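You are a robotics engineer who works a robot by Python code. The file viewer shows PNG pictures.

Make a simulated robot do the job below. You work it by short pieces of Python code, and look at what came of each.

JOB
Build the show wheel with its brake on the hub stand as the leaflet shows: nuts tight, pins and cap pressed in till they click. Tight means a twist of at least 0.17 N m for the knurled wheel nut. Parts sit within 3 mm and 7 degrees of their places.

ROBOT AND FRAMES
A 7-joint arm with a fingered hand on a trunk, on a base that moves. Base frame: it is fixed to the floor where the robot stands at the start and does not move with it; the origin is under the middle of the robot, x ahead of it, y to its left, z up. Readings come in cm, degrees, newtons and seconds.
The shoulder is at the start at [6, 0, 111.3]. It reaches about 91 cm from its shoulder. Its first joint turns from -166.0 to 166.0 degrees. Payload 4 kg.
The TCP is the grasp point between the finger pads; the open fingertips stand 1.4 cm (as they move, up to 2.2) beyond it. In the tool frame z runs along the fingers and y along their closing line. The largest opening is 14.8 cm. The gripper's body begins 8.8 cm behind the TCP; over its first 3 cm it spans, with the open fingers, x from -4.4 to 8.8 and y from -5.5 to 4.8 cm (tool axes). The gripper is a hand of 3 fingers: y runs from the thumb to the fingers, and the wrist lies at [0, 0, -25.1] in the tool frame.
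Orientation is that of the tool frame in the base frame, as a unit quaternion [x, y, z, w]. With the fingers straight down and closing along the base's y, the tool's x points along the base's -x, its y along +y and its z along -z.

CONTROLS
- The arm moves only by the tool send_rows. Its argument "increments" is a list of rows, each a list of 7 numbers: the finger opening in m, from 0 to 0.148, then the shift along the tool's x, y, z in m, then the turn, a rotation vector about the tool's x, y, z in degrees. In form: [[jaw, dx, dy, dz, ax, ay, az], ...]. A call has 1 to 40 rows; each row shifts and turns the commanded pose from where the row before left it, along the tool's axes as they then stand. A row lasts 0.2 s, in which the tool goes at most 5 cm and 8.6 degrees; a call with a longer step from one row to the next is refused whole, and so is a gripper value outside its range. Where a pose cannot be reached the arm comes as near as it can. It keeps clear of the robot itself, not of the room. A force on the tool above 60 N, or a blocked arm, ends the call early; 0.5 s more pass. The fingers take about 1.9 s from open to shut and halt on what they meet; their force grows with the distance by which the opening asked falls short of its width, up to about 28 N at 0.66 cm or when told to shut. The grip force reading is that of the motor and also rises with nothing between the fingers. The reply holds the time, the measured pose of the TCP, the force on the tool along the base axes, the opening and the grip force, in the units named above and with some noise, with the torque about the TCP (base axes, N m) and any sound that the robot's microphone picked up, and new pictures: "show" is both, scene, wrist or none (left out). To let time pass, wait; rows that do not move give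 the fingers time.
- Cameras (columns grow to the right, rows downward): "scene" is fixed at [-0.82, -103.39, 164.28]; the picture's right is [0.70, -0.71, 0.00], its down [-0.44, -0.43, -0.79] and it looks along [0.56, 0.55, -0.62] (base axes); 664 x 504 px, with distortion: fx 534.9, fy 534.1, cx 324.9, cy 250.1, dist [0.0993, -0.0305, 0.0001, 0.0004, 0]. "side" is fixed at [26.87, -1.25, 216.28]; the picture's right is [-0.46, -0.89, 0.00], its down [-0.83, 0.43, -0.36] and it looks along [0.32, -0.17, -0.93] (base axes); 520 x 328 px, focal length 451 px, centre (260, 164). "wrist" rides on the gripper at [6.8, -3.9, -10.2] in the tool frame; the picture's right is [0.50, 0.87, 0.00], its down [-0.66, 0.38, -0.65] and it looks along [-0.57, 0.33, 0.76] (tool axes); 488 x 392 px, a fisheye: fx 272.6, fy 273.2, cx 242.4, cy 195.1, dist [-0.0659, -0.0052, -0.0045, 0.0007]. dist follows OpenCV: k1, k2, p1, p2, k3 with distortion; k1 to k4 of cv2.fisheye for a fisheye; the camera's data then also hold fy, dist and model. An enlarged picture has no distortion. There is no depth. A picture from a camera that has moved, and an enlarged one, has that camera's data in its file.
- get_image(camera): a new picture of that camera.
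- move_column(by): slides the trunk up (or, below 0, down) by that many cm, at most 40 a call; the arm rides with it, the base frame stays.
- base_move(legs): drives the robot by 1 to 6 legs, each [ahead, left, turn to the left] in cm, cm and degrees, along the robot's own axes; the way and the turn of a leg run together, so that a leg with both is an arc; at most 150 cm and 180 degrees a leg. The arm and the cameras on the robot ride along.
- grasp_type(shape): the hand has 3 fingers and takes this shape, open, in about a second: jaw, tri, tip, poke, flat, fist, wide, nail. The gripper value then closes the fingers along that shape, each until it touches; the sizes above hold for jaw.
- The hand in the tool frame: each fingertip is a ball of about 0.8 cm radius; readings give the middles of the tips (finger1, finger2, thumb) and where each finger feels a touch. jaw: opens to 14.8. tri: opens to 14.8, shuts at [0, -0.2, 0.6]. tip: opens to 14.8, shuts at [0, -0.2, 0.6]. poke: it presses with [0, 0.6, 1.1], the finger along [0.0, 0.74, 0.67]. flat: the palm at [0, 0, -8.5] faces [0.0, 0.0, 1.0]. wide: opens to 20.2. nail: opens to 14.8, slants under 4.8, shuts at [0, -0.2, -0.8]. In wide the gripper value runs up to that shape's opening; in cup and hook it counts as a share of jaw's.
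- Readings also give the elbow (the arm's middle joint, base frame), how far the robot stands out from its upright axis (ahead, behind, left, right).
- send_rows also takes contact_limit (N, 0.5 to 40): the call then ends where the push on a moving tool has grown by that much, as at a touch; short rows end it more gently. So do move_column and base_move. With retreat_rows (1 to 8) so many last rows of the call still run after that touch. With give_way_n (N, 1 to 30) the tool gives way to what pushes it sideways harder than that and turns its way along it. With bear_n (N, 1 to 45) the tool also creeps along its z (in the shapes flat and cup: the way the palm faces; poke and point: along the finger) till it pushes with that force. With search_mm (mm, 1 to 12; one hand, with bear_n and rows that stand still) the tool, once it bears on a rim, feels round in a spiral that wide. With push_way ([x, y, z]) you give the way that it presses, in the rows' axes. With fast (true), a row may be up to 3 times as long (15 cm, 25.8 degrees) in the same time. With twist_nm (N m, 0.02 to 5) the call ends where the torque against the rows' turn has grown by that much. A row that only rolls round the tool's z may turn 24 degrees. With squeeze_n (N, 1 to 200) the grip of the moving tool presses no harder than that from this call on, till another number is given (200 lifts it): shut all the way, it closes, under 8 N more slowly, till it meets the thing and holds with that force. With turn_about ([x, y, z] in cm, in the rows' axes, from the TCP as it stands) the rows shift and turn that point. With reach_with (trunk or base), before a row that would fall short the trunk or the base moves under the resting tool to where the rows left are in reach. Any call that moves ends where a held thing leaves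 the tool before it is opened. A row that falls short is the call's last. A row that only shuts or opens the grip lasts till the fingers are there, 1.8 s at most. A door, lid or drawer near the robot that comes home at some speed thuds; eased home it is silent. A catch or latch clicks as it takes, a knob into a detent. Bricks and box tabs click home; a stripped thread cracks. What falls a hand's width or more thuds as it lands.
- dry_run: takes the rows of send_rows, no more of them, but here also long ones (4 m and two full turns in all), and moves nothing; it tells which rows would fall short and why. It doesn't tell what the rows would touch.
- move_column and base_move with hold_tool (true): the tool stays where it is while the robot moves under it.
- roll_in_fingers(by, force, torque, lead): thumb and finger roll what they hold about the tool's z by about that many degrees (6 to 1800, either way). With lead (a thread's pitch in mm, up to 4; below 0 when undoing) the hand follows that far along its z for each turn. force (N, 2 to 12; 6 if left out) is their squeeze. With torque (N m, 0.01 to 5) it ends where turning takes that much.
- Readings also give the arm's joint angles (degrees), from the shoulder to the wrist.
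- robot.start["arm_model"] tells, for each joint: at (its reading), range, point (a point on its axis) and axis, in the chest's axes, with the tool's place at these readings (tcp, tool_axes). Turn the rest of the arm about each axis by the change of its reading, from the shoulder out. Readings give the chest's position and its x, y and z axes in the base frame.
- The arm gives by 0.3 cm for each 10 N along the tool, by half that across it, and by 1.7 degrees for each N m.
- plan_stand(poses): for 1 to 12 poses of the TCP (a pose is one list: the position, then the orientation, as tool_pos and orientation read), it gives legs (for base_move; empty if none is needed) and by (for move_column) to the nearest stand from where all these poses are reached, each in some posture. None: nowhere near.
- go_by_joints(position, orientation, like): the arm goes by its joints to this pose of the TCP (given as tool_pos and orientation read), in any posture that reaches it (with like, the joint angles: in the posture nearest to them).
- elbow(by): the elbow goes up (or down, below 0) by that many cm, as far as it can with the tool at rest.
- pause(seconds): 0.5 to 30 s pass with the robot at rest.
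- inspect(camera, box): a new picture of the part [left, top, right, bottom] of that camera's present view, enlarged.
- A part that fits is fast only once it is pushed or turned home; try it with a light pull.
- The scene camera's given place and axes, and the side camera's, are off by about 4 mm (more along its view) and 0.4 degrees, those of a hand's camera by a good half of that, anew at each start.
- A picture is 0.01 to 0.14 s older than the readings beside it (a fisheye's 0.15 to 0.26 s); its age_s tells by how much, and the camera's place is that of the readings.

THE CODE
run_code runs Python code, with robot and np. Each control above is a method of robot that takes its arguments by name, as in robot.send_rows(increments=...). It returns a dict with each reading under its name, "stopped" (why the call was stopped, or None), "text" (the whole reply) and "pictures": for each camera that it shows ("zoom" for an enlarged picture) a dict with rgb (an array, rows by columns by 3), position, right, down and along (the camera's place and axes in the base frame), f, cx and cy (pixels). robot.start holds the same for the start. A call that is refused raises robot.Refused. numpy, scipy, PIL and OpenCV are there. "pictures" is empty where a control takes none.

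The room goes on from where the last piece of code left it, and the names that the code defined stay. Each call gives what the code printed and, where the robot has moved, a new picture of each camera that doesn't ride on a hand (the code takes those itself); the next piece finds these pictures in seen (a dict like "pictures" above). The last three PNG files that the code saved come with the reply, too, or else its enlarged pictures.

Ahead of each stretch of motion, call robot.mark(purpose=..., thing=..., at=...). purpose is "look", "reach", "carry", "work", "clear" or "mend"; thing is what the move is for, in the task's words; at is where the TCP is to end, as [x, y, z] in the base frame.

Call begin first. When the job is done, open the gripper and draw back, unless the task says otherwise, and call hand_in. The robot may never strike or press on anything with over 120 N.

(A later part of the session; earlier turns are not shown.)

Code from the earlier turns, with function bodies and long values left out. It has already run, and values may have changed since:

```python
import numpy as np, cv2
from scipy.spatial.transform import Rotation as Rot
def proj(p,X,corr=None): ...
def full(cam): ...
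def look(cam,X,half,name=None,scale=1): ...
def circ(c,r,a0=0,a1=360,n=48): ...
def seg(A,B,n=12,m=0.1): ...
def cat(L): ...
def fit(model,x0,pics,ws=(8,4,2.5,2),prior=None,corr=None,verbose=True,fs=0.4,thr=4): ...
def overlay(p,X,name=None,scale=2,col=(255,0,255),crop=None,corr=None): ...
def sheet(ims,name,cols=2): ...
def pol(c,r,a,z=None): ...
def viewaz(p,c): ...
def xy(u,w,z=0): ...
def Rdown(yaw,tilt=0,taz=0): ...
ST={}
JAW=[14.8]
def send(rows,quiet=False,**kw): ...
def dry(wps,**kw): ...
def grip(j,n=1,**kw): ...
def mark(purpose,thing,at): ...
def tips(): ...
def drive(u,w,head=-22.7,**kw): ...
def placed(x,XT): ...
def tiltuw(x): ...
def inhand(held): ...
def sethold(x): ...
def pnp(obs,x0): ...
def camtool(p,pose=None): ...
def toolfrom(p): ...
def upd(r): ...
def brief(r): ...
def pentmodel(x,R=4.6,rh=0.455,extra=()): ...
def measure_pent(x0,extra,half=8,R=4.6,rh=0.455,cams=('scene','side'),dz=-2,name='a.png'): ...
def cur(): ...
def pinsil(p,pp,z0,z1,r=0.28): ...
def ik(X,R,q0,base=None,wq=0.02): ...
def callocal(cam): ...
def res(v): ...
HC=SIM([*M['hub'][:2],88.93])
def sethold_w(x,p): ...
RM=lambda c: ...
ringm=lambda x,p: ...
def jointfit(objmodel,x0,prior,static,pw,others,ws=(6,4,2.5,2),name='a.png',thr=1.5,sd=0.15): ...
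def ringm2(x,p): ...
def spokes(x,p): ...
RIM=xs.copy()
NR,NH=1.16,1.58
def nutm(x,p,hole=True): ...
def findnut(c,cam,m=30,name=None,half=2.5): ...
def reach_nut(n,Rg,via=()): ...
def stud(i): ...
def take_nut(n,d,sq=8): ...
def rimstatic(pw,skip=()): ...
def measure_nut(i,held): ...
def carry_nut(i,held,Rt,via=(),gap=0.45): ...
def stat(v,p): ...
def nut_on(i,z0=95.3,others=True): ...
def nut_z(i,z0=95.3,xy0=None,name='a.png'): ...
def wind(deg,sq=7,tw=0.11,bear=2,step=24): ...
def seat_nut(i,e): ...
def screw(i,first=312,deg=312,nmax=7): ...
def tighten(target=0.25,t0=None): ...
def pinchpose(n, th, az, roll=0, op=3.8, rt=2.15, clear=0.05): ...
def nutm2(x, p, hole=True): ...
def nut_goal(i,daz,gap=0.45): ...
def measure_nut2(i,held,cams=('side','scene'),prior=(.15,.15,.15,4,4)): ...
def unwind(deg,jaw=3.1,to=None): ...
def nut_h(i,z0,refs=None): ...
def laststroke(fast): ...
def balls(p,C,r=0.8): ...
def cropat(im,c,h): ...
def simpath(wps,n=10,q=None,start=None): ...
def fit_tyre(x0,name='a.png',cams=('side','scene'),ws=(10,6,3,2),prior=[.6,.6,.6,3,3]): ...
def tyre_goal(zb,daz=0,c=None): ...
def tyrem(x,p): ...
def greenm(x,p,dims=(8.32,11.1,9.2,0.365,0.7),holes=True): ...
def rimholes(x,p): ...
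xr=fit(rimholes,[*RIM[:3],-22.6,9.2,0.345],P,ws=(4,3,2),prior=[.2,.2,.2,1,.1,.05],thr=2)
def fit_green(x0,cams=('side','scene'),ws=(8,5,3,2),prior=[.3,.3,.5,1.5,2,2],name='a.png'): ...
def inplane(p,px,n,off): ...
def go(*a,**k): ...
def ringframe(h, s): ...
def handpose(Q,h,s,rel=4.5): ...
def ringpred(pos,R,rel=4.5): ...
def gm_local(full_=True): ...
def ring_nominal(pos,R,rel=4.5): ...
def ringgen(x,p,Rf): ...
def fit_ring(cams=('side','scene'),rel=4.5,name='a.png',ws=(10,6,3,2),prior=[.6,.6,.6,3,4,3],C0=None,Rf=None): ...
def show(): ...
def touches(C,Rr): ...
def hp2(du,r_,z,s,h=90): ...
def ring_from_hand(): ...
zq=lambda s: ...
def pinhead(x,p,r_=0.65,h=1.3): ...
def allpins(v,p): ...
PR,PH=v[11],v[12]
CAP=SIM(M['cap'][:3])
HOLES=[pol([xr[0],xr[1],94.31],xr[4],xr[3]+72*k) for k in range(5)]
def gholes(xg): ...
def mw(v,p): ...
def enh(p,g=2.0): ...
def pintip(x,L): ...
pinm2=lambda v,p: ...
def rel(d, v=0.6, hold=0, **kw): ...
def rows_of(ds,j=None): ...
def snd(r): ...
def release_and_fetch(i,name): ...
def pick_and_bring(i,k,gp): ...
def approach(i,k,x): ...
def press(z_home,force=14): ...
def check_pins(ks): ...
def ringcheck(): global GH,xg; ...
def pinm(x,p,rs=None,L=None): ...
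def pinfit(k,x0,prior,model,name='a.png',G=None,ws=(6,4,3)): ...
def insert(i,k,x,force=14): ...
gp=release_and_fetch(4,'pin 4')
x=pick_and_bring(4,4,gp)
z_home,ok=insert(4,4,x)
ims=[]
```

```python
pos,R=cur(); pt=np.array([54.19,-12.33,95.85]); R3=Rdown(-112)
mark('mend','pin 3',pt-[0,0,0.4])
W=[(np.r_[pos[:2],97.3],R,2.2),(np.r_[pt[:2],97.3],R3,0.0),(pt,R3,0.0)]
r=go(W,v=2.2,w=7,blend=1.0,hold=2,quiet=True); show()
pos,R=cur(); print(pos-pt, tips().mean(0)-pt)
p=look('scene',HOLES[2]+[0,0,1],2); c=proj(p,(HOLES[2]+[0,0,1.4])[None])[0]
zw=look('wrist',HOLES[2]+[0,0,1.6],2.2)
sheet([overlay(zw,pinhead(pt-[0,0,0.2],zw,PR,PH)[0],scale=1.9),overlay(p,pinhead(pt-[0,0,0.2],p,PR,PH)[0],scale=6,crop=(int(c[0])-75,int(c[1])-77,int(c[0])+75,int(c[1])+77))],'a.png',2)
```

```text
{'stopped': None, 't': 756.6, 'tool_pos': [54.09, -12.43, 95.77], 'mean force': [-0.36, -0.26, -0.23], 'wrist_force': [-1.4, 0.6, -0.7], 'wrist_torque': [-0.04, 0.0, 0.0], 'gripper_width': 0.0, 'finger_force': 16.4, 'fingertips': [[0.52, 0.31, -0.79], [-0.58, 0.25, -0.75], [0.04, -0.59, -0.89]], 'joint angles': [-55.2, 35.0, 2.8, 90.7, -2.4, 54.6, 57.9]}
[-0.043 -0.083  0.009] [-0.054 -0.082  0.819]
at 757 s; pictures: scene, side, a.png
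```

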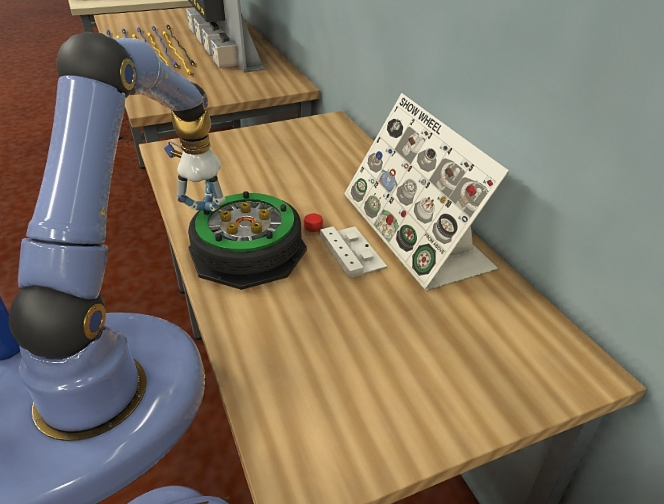

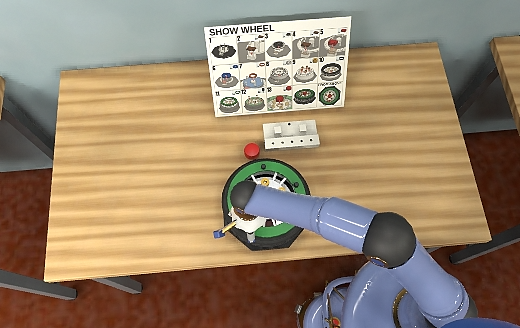

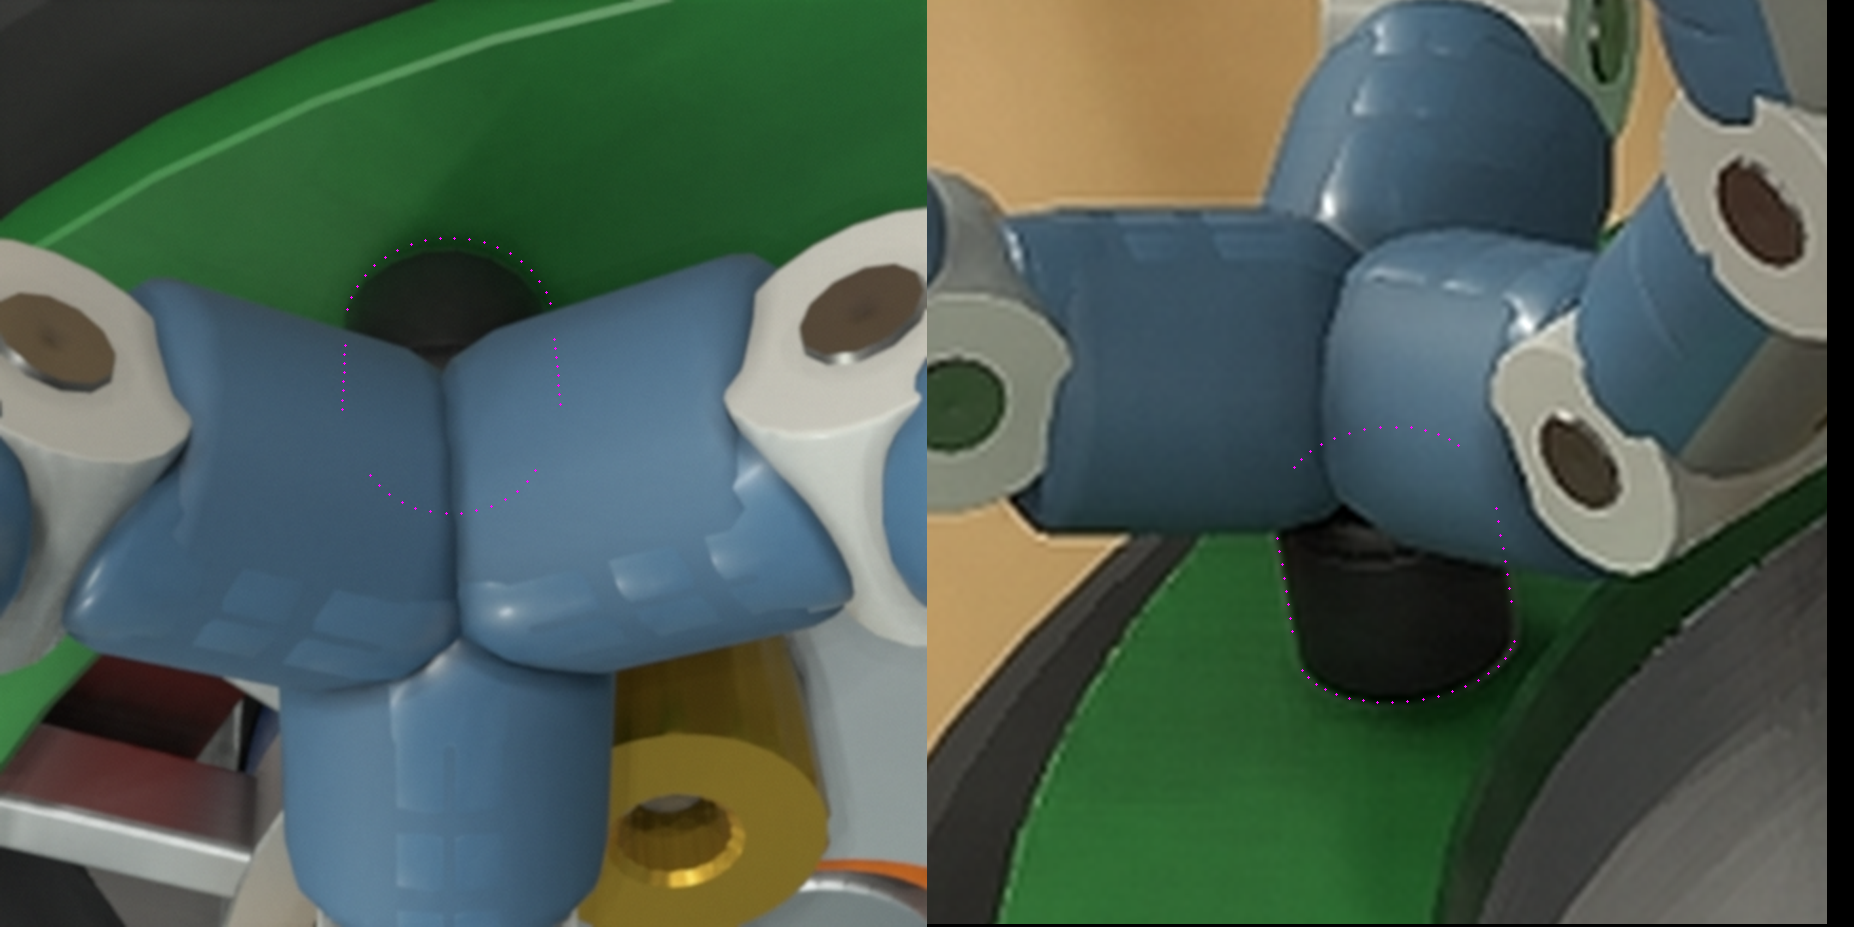

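```python
mark('work','pin 3',pt-[0,0,0.4])
r=send(rows_of([[0.03,0.05,0]]+[[0,0,0]]*8),True,bear_n=20)
print(snd(r)); show()
p=look('scene',HOLES[2]+[0,0,1],2); c=proj(p,(HOLES[2]+[0,0,1.4])[None])[0]
sheet([overlay(p,pinhead(np.r_[pt[:2],95.58],p,PR,PH)[0],scale=7,crop=(int(c[0])-75,int(c[1])-77,int(c[0])+75,int(c[1])+77))],'a.png',1)
```

```text
[]
{'stopped': None, 't': 758.6, 'tool_pos': [54.27, -12.43, 95.27], 'mean force': [-0.74, -1.22, 17.92], 'wrist_force': [-0.6, -1.0, 21.9], 'wrist_torque': [0.01, -0.03, -0.02], 'gripper_width': 0.0, 'finger_force': 15.7, 'fingertips': [[0.51, 0.33, -0.99], [-0.58, 0.34, -0.87], [0.06, -0.59, -1.05]], 'touch': [[0.19, 0.12, -0.52], None, None], 'joint angles': [-55.2, 35.7, 2.8, 90.9, -2.4, 53.4, 58.0]}
at 759 s; pictures: scene, side, a.png
```

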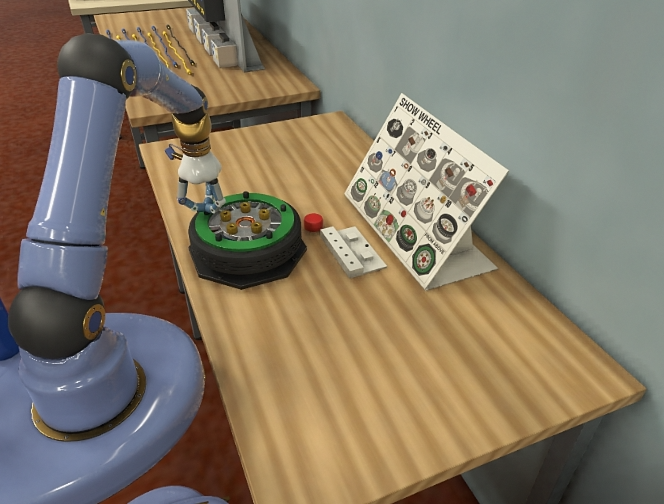

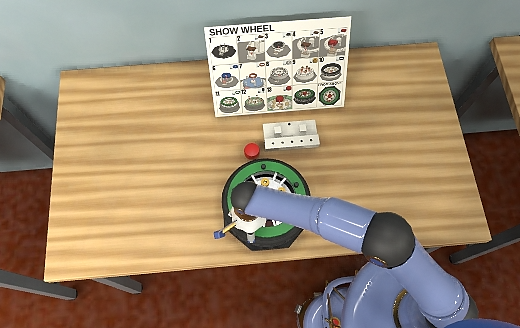

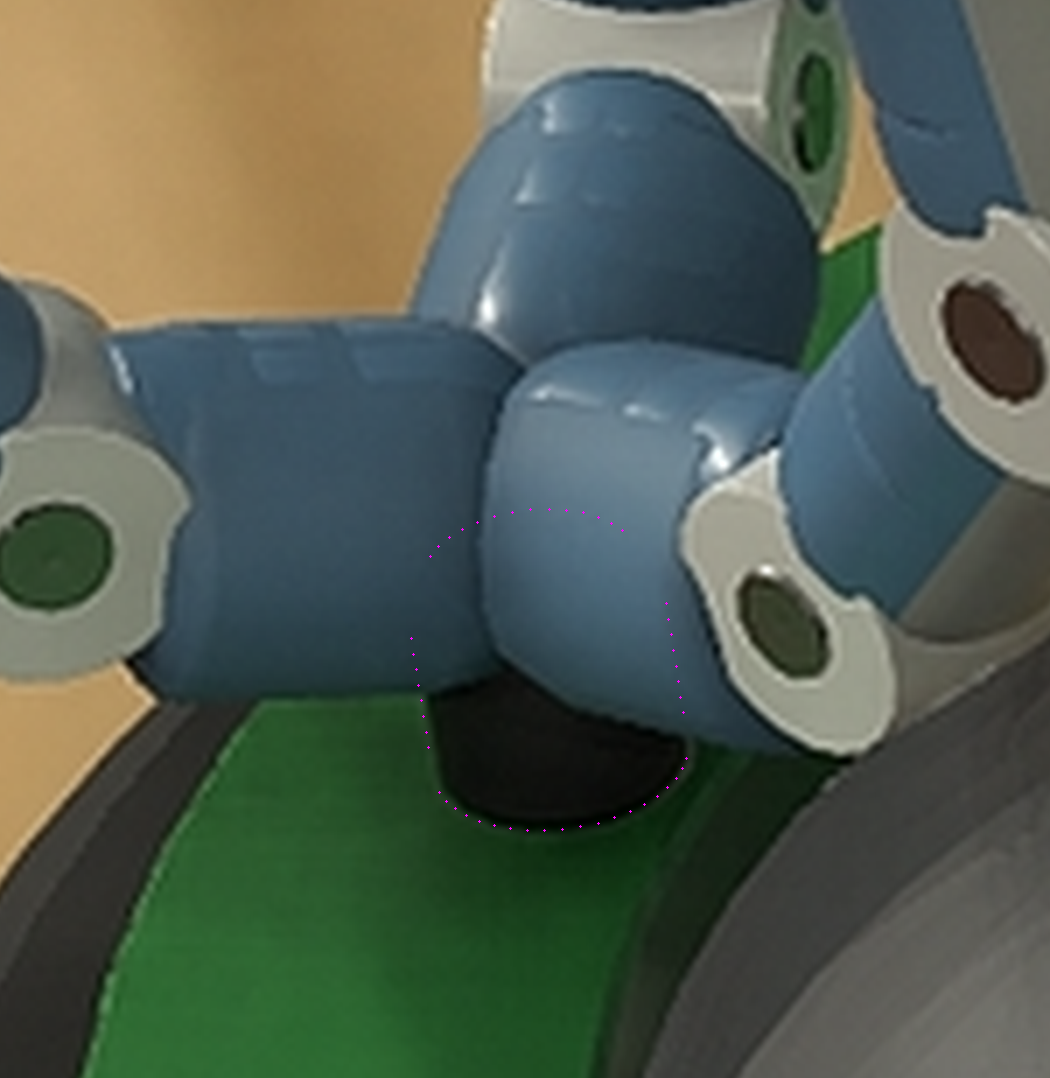

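```python
def capm(x,p,dims=None):
    rt,rb,hc,hb=dims if dims is not None else x[5:9]
    a=viewaz(p,x); el=np.degrees(np.arctan2(p['position'][2]-x[2],np.hypot(*(np.array(p['position'][:2])-x[:2]))))
    L=[circ([0,0,0],rt,n=48),circ([0,0,-hb],rb,a-75,a+75,n=30),
       seg(pol([0,0,-hc-0.1],rb,a+89),pol([0,0,-hb+0.1],rb,a+89),10,0),seg(pol([0,0,-hc-0.1],rb,a-89),pol([0,0,-hb+0.1],rb,a-89),10,0)]
    return placed([x[0],x[1],x[2],0,x[3],x[4]],cat(L))
P=[look('scene',CAP-[0,0,1.3],3),look('side',CAP-[0,0,1.3],4)]
xc=fit(capm,[*CAP,0,0,2.21,2.46,0.4,2.5],P,ws=(8,5,3,2),prior=[.3,.3,.3,.01,.01,.1,.1,.01,.2],thr=1.5)
ims=[]
for p in P:
    c=proj(p,(CAP-[0,0,1.3])[None])[0]; h_=100 if p['cam']=='scene' else 75
    q=dict(p); q['rgb']=enh(p)
    ims.append(overlay(q,capm(xc,p)[0],scale=900/(2*h_),crop=(int(c[0])-h_,int(c[1])-h_,int(c[0])+h_,int(c[1])+h_)))
sheet(ims,'a.png',2)
print(NR,NH,[np.round(stud(i),2) for i in range(5)],RIM,HC)
p=look('scene',np.array([xr[0],xr[1],93.5]),2); c=proj(p,np.array([[xr[0],xr[1],93.5]]))[0]
def borem(v,p): return circ([v[0],v[1],v[2]],v[3],n=48)
sheet([overlay(p,borem([xr[0],xr[1],93.51,2.25],p)[0],scale=5,crop=(int(c[0])-130,int(c[1])-90,int(c[0])+130,int(c[1])+90))],'b.png',1)
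```

```text
[ 76.539 -24.452  87.951  -0.      0.002   2.202   2.437   0.4     2.505] [('scene', 97, 98, 0.13), ('side', 98, 98, 0.13)]
1.16 1.58 [array([ 63.2 , -21.9 ,  94.52]), array([ 61.95, -16.63,  94.52]), array([ 56.55, -16.19,  94.52]), array([ 54.46, -21.19,  94.52]), array([ 58.57, -24.72,  94.52])] [ 58.988 -20.184  93.496  49.4     0.103  -0.023] [ 58.946 -20.125  89.076]
at 759 s; pictures: a.png, b.png
```

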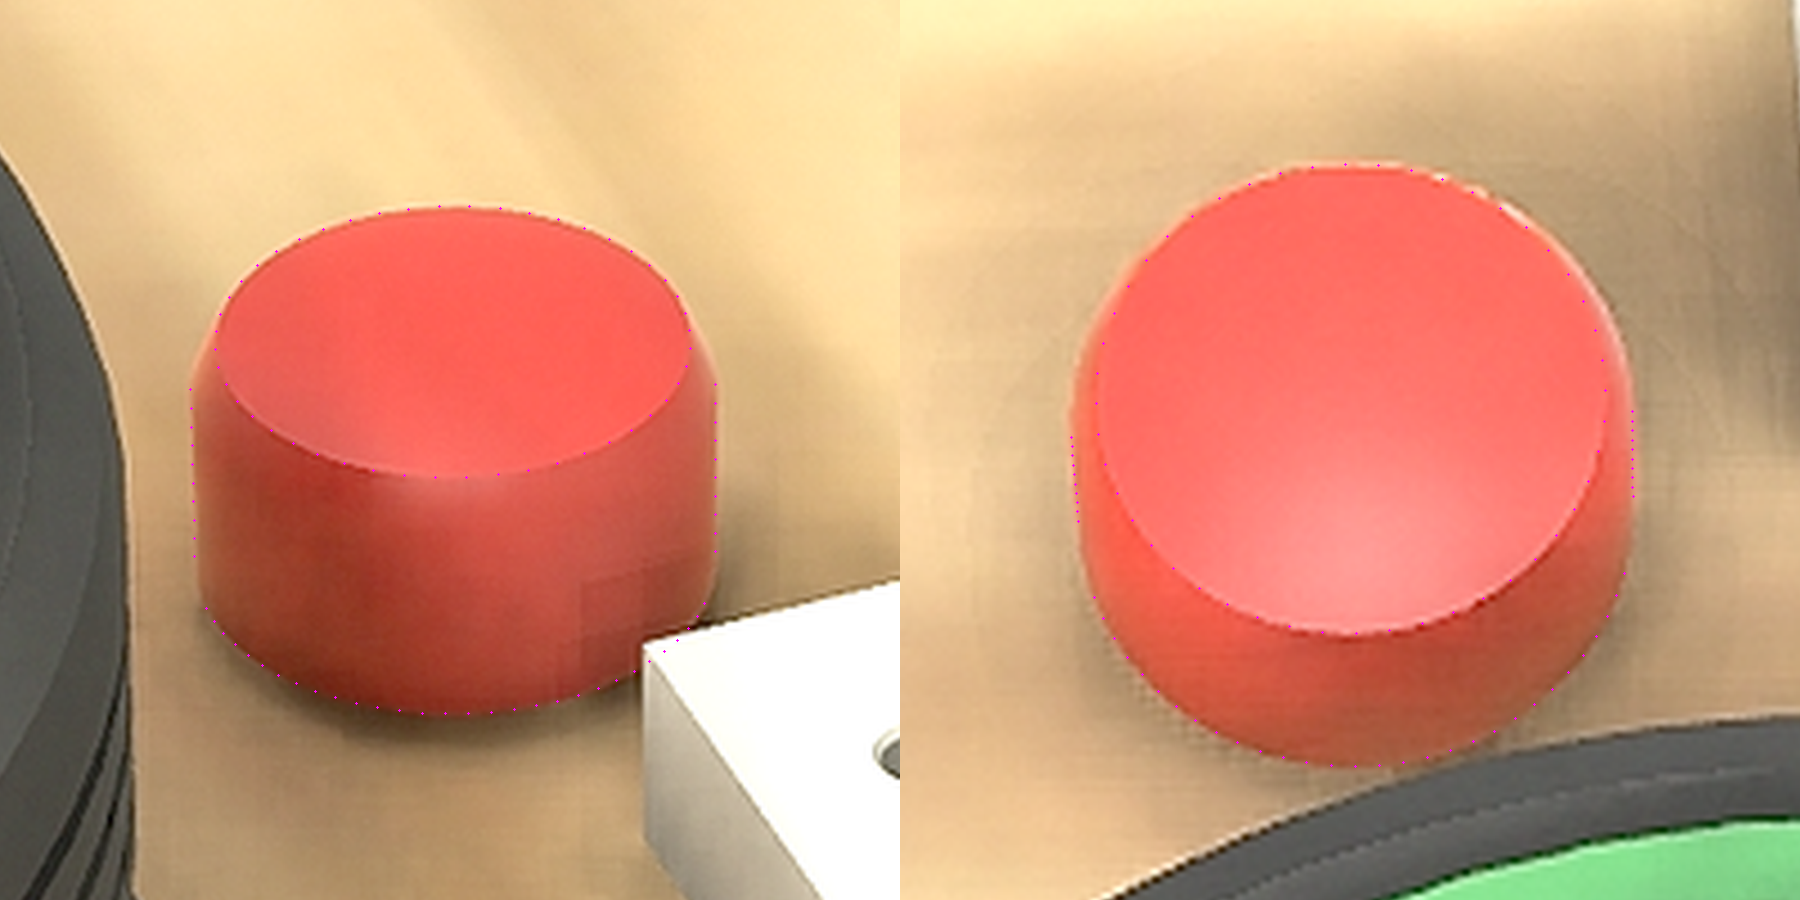

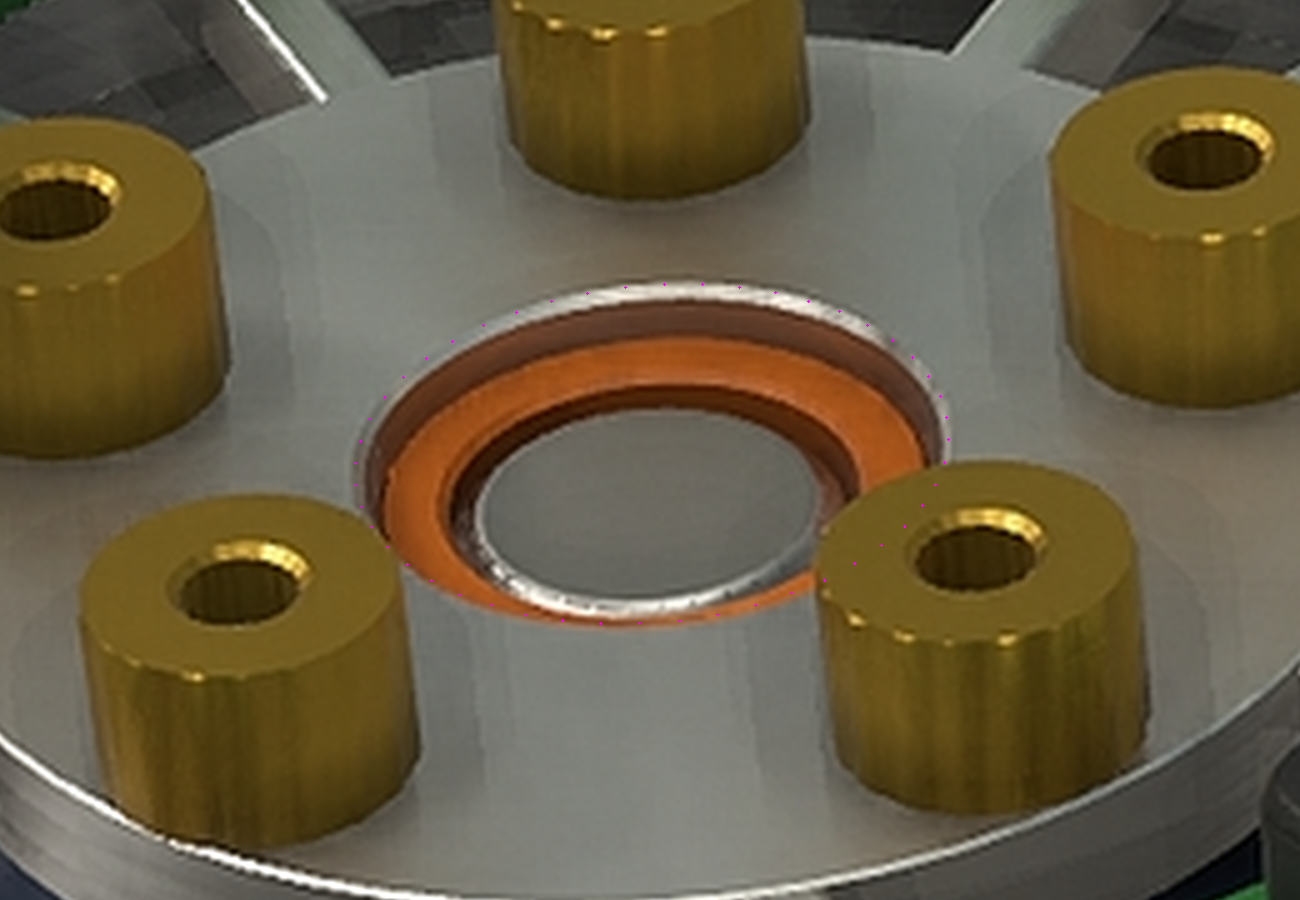

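```python
CAP=xc[:3].copy(); CD=(2.202,2.437,0.45,2.505)
YC=-160
gpc=CAP-[0,0,0.85]
Wcap=[(xy(66,8.5,99),Rdown(-135),4.5),(xy(78.3,6.8,97.5),Rdown(YC),5.7),(np.r_[gpc[:2],91],Rdown(YC),5.7),(gpc+[0,0,2.2],Rdown(YC),5.7)]
for q,e in simpath(Wcap+[(gpc,Rdown(YC))],4): print(q,e)
d=dry(Wcap+[(gpc,Rdown(YC),5.7)],v=2.8,w=7,blend=1.5)
```

```text
[-53.5  37.4   1.3  85.9  -1.2  56.5  60.2] 0.0
[-51.9  39.1  -0.1  81.   -0.1  59.7  62.6] 0.0
[-50.2  41.2  -1.5  75.5   1.   63.3  65.2] 0.0
[-48.6  43.8  -2.8  69.    2.1  67.2  68.1] 0.0
[-46.6  47.8  -4.1  62.4   3.3  69.9  71.4] 0.0
[-44.6  52.5  -5.3  54.3   4.4  73.4  75. ] 0.0
[-42.3  58.4  -6.2  43.6   5.4  78.2  79.1] 0.0
[-39.4  68.1  -6.7  25.1   6.2  87.   84. ] 0.0
[-39.1  70.5  -6.6  23.    6.3  86.6  83.9] 0.0
[-38.7  73.7  -6.6  19.5   6.3  86.9  83.9] 0.0
[-38.1  78.4  -6.5  12.8   6.4  88.8  84.1] 0.06
[-37.9  79.9  -6.4  12.6   6.3  87.2  83.9] 0.24
[-37.9  80.2  -6.3  12.6   6.2  86.9  83.9] 0.22
[-37.8  80.6  -6.2  12.6   6.1  86.6  83.9] 0.2
[-37.8  81.   -6.1  12.6   6.   86.2  83.9] 0.19
[-37.8  81.3  -6.   12.6   6.   85.9  83.9] 0.17
[-37.8  81.8  -5.9  12.6   5.9  85.4  83.9] 0.15
[-37.8  82.3  -5.8  12.6   5.8  85.   83.9] 0.14
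[-37.8  82.8  -5.7  12.6   5.7  84.5  83.9] 0.13
[-37.8  83.2  -5.6  12.6   5.6  84.   83.9] 0.13
15 every row is in reach
fingertips at the last pose, as now bent (base frame): [[76.9, -24.7, 87.0], [75.9, -25.1, 87.0], [76.1, -24.0, 87.1]]
at 759 s; pictures: scene, side
```

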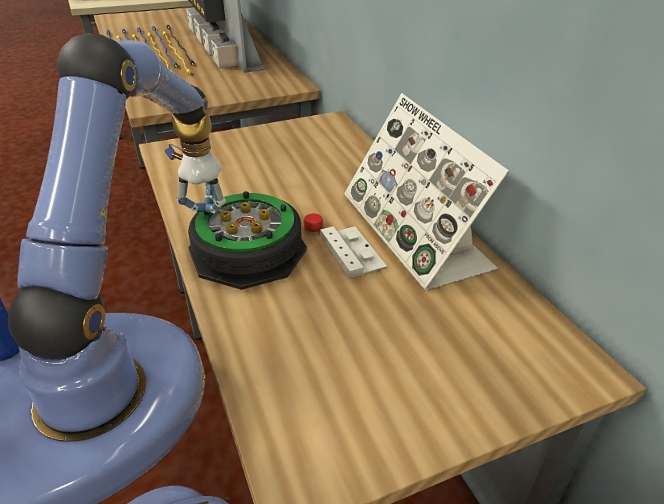

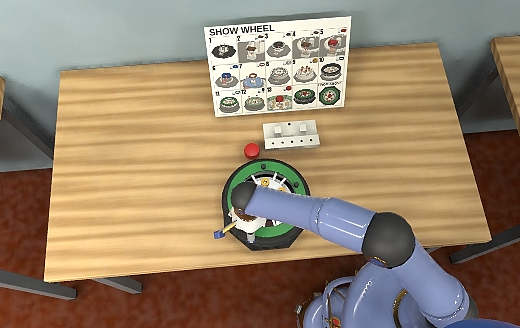

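```python
mark('clear','pin 3',np.array(ST['tool_pos'])+[0,0,3])
r=send(rows_of([[0,0,0.9]],0)+rows_of([[0,0,1.4],[0,0,1.4]],3.0),True); JAW[0]=3.0
print(ST['tool_pos'],ST['wrist_force'])
mark('reach','red cap',gpc)
r=drive(21.3,-21.0,hold_tool=True); print(r['stopped'],ST['robot x, y, heading'],ST['tool_pos'])
Wcap=[(xy(66,8.5,99),Rdown(-135),4.5),(xy(78.8,6.8,98),Rdown(YC),5.7),(np.r_[gpc[:2],92.5],Rdown(YC),5.7),(gpc+[0,0,2.8],Rdown(YC),5.7)]
r=go(Wcap,v=2.8,w=7,blend=1.5,hold=3,quiet=True); show()
pos,R=cur(); print(pos-gpc)
pw=full('wrist'); ps=look('scene',CAP+[0,0,1],5)
sheet([overlay(pw,capm([*CAP,0,0],pw,CD)[0],scale=1.9),overlay(ps,capm([*CAP,0,0],ps,CD)[0],scale=1.4)],'a.png',2)
check_pins([2])
```

```text
[54.15, -12.39, 98.26] [0.3, -0.7, -0.7]
t: 762.9; tool_pos: [54.17, -12.48, 98.17]; wrist_force: [-0.1, -0.4, -0.5]; wrist_torque: [-0.03, -0.03, 0.0]; gripper_width: 2.97; finger_force: 0.0; fingertips: [[2.06, 1.04, -0.7], [-1.92, 1.17, -0.8], [-0.03, -2.33, -0.84]]; joint angles: [-46.5, 19.1, 1.8, 112.3, -1.2, 48.7, 48.1]; TCP: [54.25, -12.41, 98.16]; yaw: -111.76; z_axis: [-0.0008, -0.0051, -1.0]
base u,w [ 21.27 -21.46] chest [11.46, -27.62, 111.34]
None [11.34, -28.01, -22.9] [54.17, -12.48, 98.17]
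{'stopped': None, 't': 766.3, 'tool_pos': [76.47, -24.52, 89.91], 'mean force': [-0.09, 0.22, 0.42], 'wrist_force': [-1.0, 0.2, 0.5], 'wrist_torque': [-0.01, -0.03, 0.0], 'gripper_width': 5.58, 'finger_force': 0.0, 'fingertips': [[3.07, 1.82, -0.32], [-3.14, 1.85, -0.27], [0.01, -3.6, -0.25]], 'joint angles': [-32.7, 55.6, -9.2, 63.8, 8.7, 61.4, 70.4]}
[0.001 0.034 2.84 ]
[ 54.215 -12.324  95.58 ] [('scene', 50, 50, 0.06), ('side', 49, 50, 0.12)]
pin at hole 2 [-0.01   0.004  1.27 ]
at 766 s; pictures: scene, side, a.png
```

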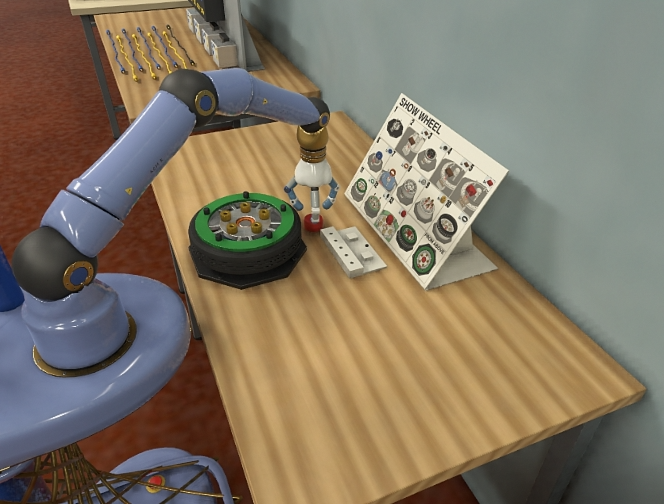

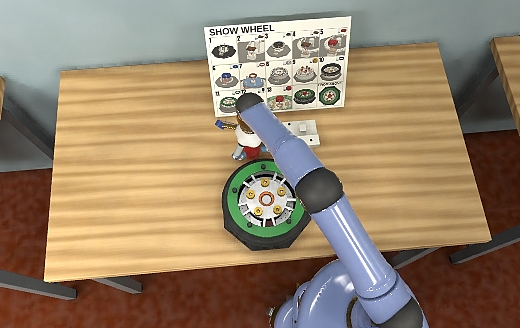

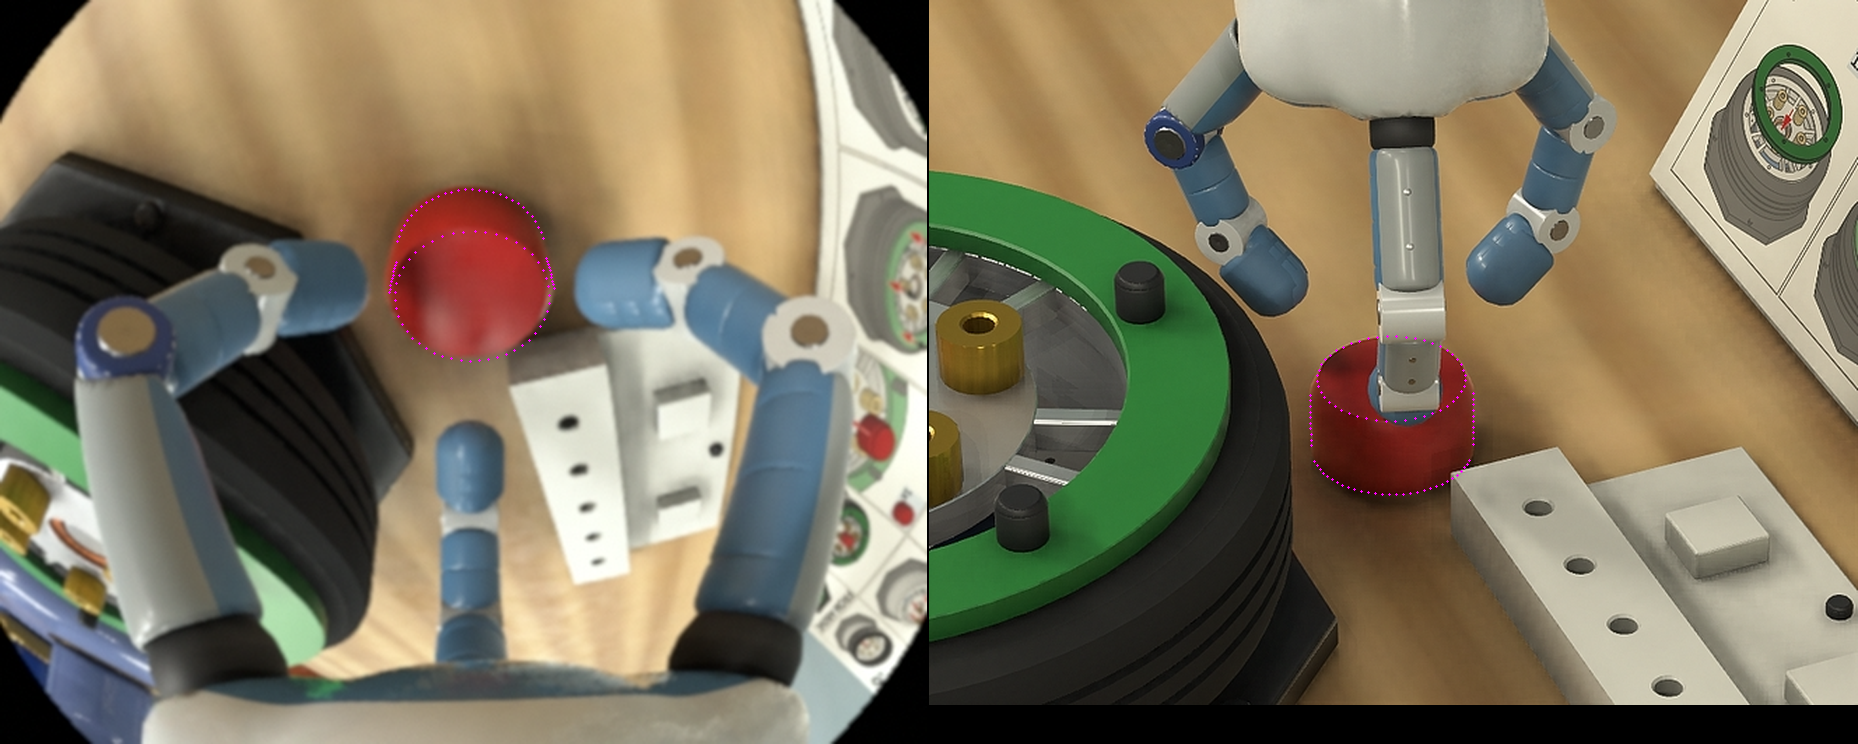

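```python
r=go([(gpc,Rdown(YC),5.7)],v=1.2,hold=1,quiet=True); print(ST['tool_pos'],ST['wrist_force'],ST.get('touch'))
r=grip(0,3,quiet=True,squeeze_n=12); show()
pos,R=cur(); print(pos-gpc)
for t_ in ST['touch']:
    if t_ is not None: X=pos+R.apply(t_)-CAP; print('touch r,z',np.hypot(*X[:2]).round(2),X[2].round(2))
pw=full('wrist'); ps=look('scene',CAP+[0,0,0],3)
sheet([overlay(pw,capm([*CAP,0,0],pw,CD)[0],scale=1.9),overlay(ps,capm([*CAP,0,0],ps,CD)[0],scale=3,crop=(180,130,484,380))],'a.png',2)
```

```text
[76.46, -24.41, 87.07] [0.8, 0.4, -0.1] None
{'stopped': None, 't': 769.3, 'tool_pos': [76.44, -24.58, 87.12], 'mean force': [0.1, 0.09, 0.43], 'wrist_force': [-0.2, -0.4, 1.3], 'wrist_torque': [0.03, 0.01, -0.04], 'gripper_width': 4.4, 'finger_force': 12.4, 'fingertips': [[2.41, 1.46, -0.81], [-2.39, 1.42, -0.8], [-0.05, -3.1, -0.68]], 'touch': [[2.19, 0.86, -0.13], [-2.18, 0.9, -0.05], [-0.15, -2.59, -0.2]], 'joint angles': [-32.9, 58.0, -9.3, 64.4, 8.9, 58.1, 70.9]}
[-0.023 -0.079  0.014]
touch r,z 2.33 -0.7
touch r,z 2.43 -0.78
touch r,z 2.53 -0.65
at 769 s; pictures: scene, side, a.png
```

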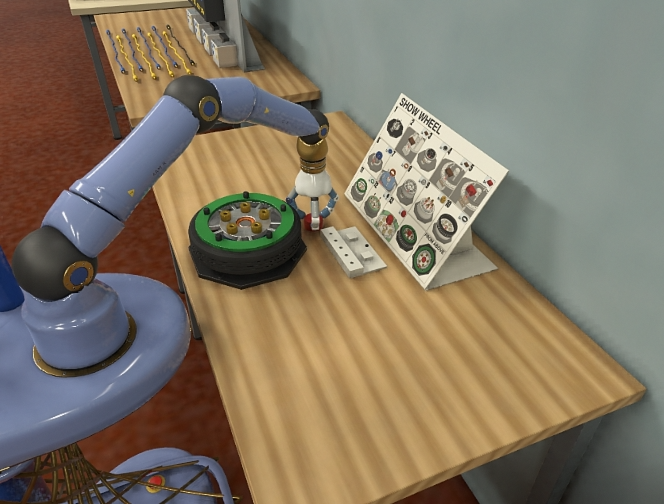

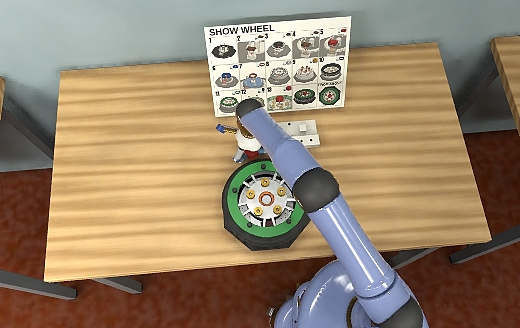

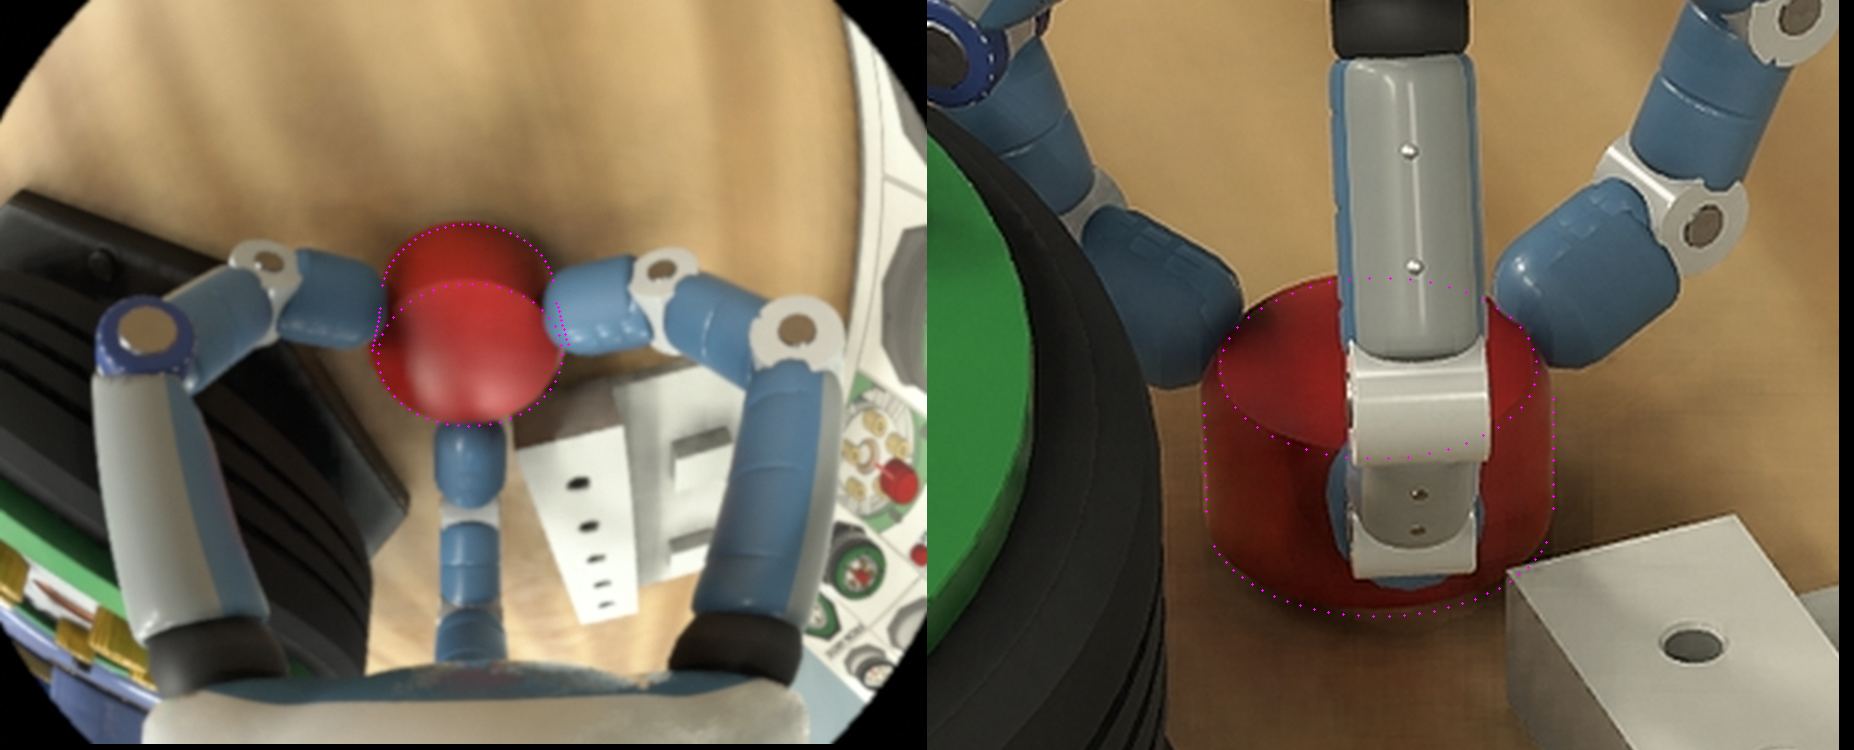

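```python
pos,R=cur(); cap_in=R.inv().apply(CAP-pos)
BORE=np.array([xr[0]-0.01,xr[1],93.5]); YC2=-112.5
R2=Rdown(YC2-YC)*Rdown(0).inv()*R
hv=BORE+[0,0,2.505+1.2]-R2.apply(cap_in)
mark('carry','red cap',hv)
r=go([(pos+[0,0,1.5],R)],v=0.8,quiet=True); print(ST['wrist_force'],ST['touch'])
assert not r['stopped'] and all(t is not None for t in ST['touch'])
W=[(pos+[0,0,9],R),(xy(76.5,6.3,99.2),Rdown(YC+10)),(np.r_[hv[:2],99.2],R2),(hv,R2)]
r=go(W,v=2.4,w=6,blend=1.5,hold=3,quiet=True); show()
pos,R=cur(); c0=pos+R.apply(cap_in); print(c0,c0-BORE)
pw=full('wrist'); ps=look('scene',BORE+[0,0,2],3); pd=look('side',BORE+[0,0,2],5)
sheet([overlay(pw,capm([*c0,0,0],pw,CD)[0],scale=1.9),overlay(ps,capm([*c0,0,0],ps,CD)[0],scale=3,crop=(180,130,484,380))],'a.png',2)
sheet([overlay(pd,capm([*c0,0,0],pd,CD)[0],scale=2)],'b.png',1)
```

```text
[0.1, -0.3, -1.5] [[2.2, 0.95, -0.16], [-2.19, 0.9, -0.04], [-0.07, -2.55, -0.15]]
{'stopped': None, 't': 774.1, 'tool_pos': [59.09, -20.52, 96.29], 'mean force': [-0.06, 0.27, -0.61], 'wrist_force': [0.3, 0.3, -0.5], 'wrist_torque': [-0.01, 0.0, 0.01], 'gripper_width': 4.39, 'finger_force': 12.0, 'fingertips': [[2.41, 1.46, -0.81], [-2.38, 1.53, -0.76], [-0.03, -3.0, -0.77]], 'touch': [[2.21, 0.95, -0.05], [-2.02, 1.02, -0.07], [-0.06, -2.54, -0.13]], 'joint angles': [-34.8, 23.5, 0.6, 109.7, -0.3, 46.4, 35.4]}
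[ 59.119 -20.427  97.113] [ 0.097 -0.245  3.613]
at 774 s; pictures: scene, side, a.png, b.png
```

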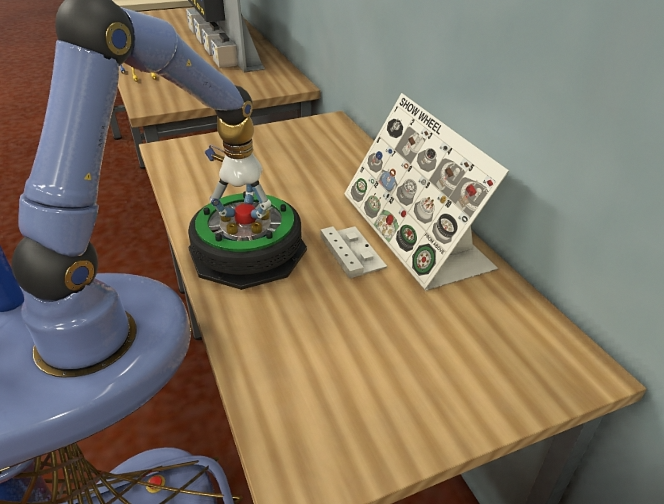

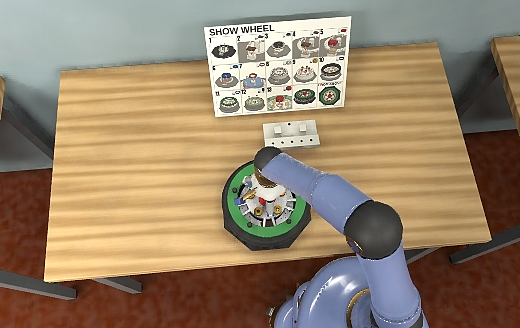

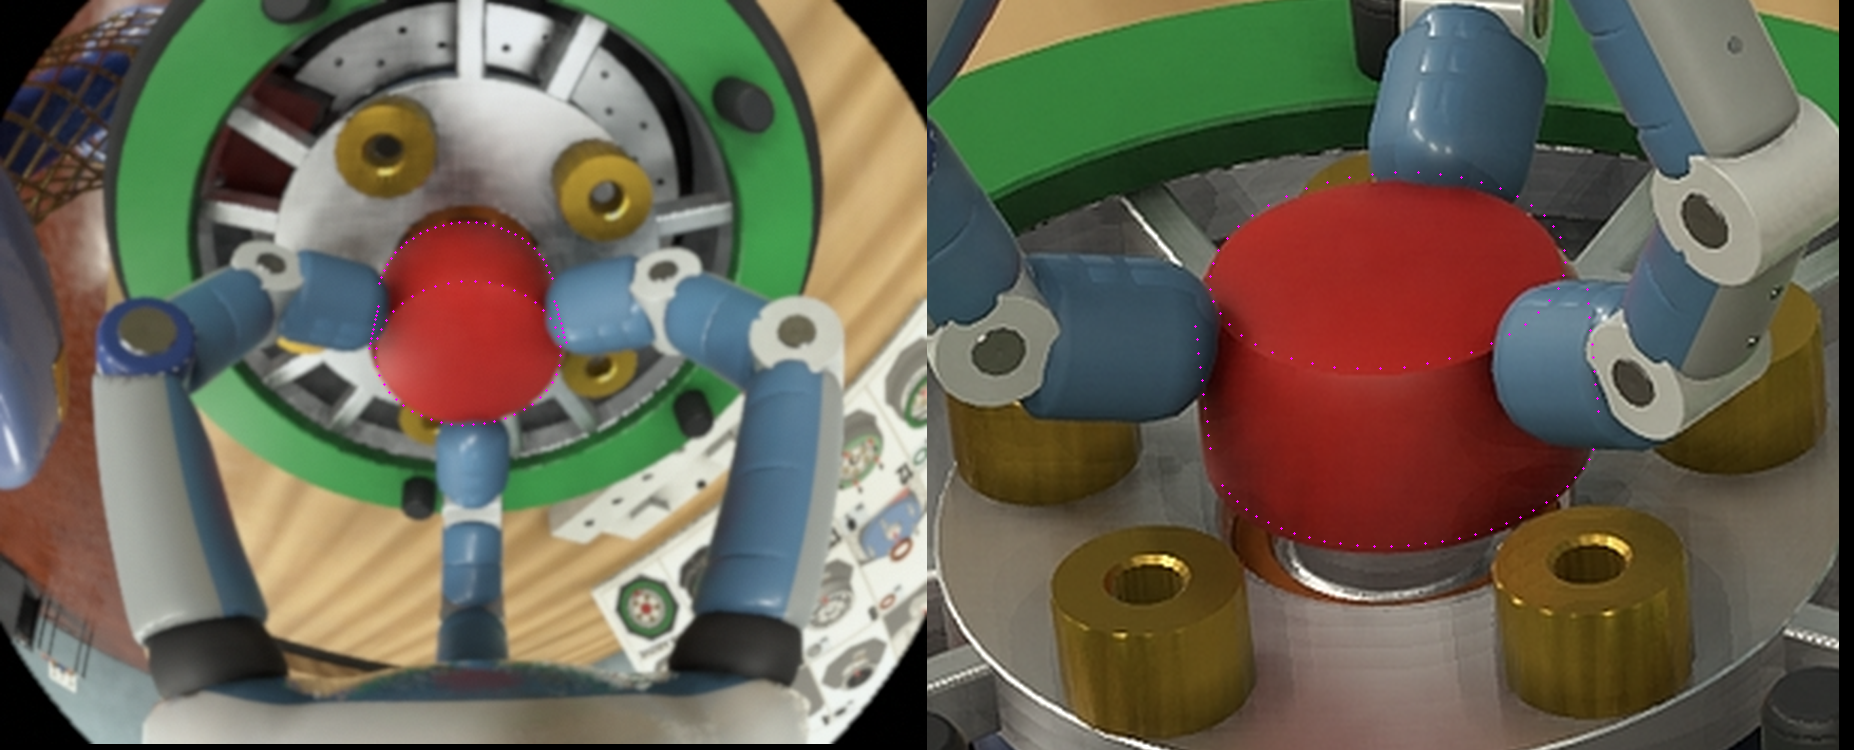

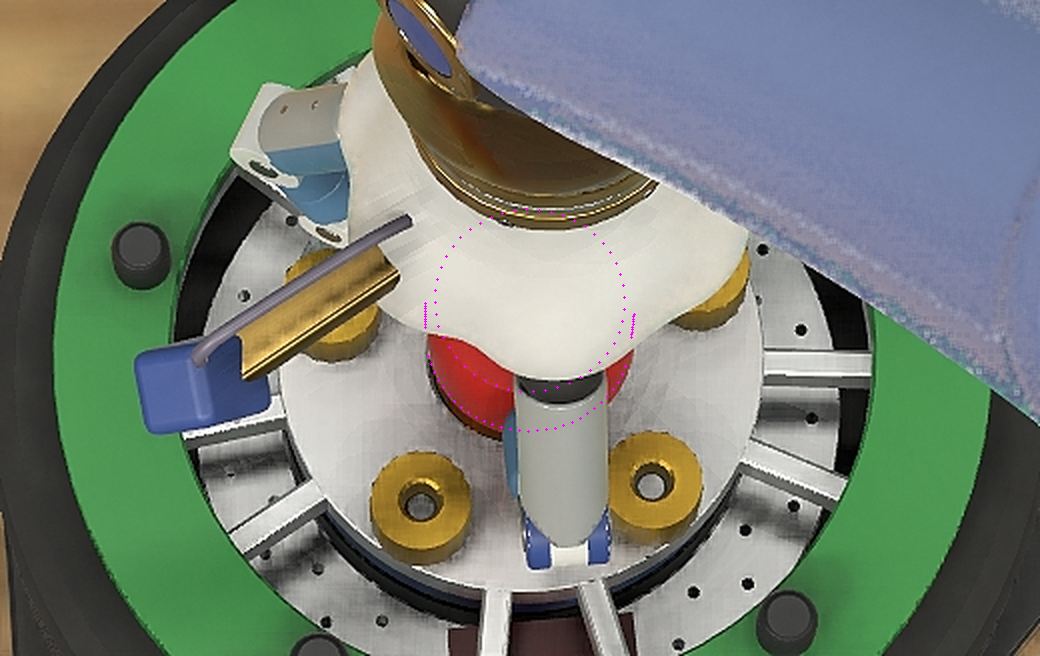

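```python
def capfit(x0,prior=[.15,.15,.15,1.5,1.5],ws=(6,4,3,2)):
    ps=look('scene',BORE+[0,0,2],3); pd=look('side',BORE+[0,0,2],4); zw=look('wrist',BORE+[0,0,2.5],6.5)
    NUT=[pol([xr[0]-0.01,xr[1],95.08],4.61,xr[3]+72*k) for k in range(5)]
    def m(v,p):
        rt,rb,hc,hb=CD; a=viewaz(p,v)
        if p['cam']=='side':
            return placed([*v[:3],0,v[3],v[4]],cat([circ([0,0,-hb],rb,a-75,a-15,n=16),circ([0,0,-hb],rb,a+55,a+75,n=6)]))
        if p['cam']=='scene':
            L=[circ([0,0,0],rt,a-60,a+35,n=20),circ([0,0,0],rt,a+105,a+265,n=30),circ([0,0,-hb],rb,a-75,a+75,n=30),seg(pol([0,0,-1.5],rb,a-89),pol([0,0,-hb+0.1],rb,a-89),8,0)]
            return placed([*v[:3],0,v[3],v[4]],cat(L))
        L=[circ([0,0,0],rt,a-45,a+45,n=16),circ([0,0,0],rt,a+110,a+250,n=24),circ([0,0,-hb],rb,a-55,a+55,n=24)]
        X,Tn=placed([*v[:3],0,v[3],v[4]],cat(L))
        S=cat([circ(NUT[k],1.16,n=24) for k in (1,2)]+[circ(NUT[k],0.52,n=12) for k in (1,2,0)])
        return np.r_[X,S[0]]+v[5:8],np.r_[Tn,S[1]]
    v=fit(m,np.r_[x0,0,0,0],[zw,ps,pd],ws=ws,prior=list(prior)+[.15]*3,thr=1.2)
    sheet([overlay(zw,m(v,zw)[0],scale=1.8),overlay(ps,m(v,ps)[0],scale=3,crop=(180,130,484,380)),overlay(pd,m(v,pd)[0],scale=4,crop=(160,90,360,250))],'a.png',2)
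    bot=np.array(v[:3])+Rot.from_rotvec([v[3],v[4],0],degrees=True).apply([0,0,-2.8])
    print('plug bottom - bore',bot-BORE,'tilt',v[3:5])
    return v[:5],bot
xcap,bot=capfit([*c0,0,0])
```

```text
[ 59.038 -20.446  97.059   0.565   0.929   0.07    0.044   0.059] [('wrist', 143, 148, 0.38), ('scene', 87, 88, 0.11), ('side', 22, 22, 0.18)]
plug bottom - bore [-0.028 -0.237  0.759] tilt [0.565 0.929]
at 774 s; pictures: a.png
```

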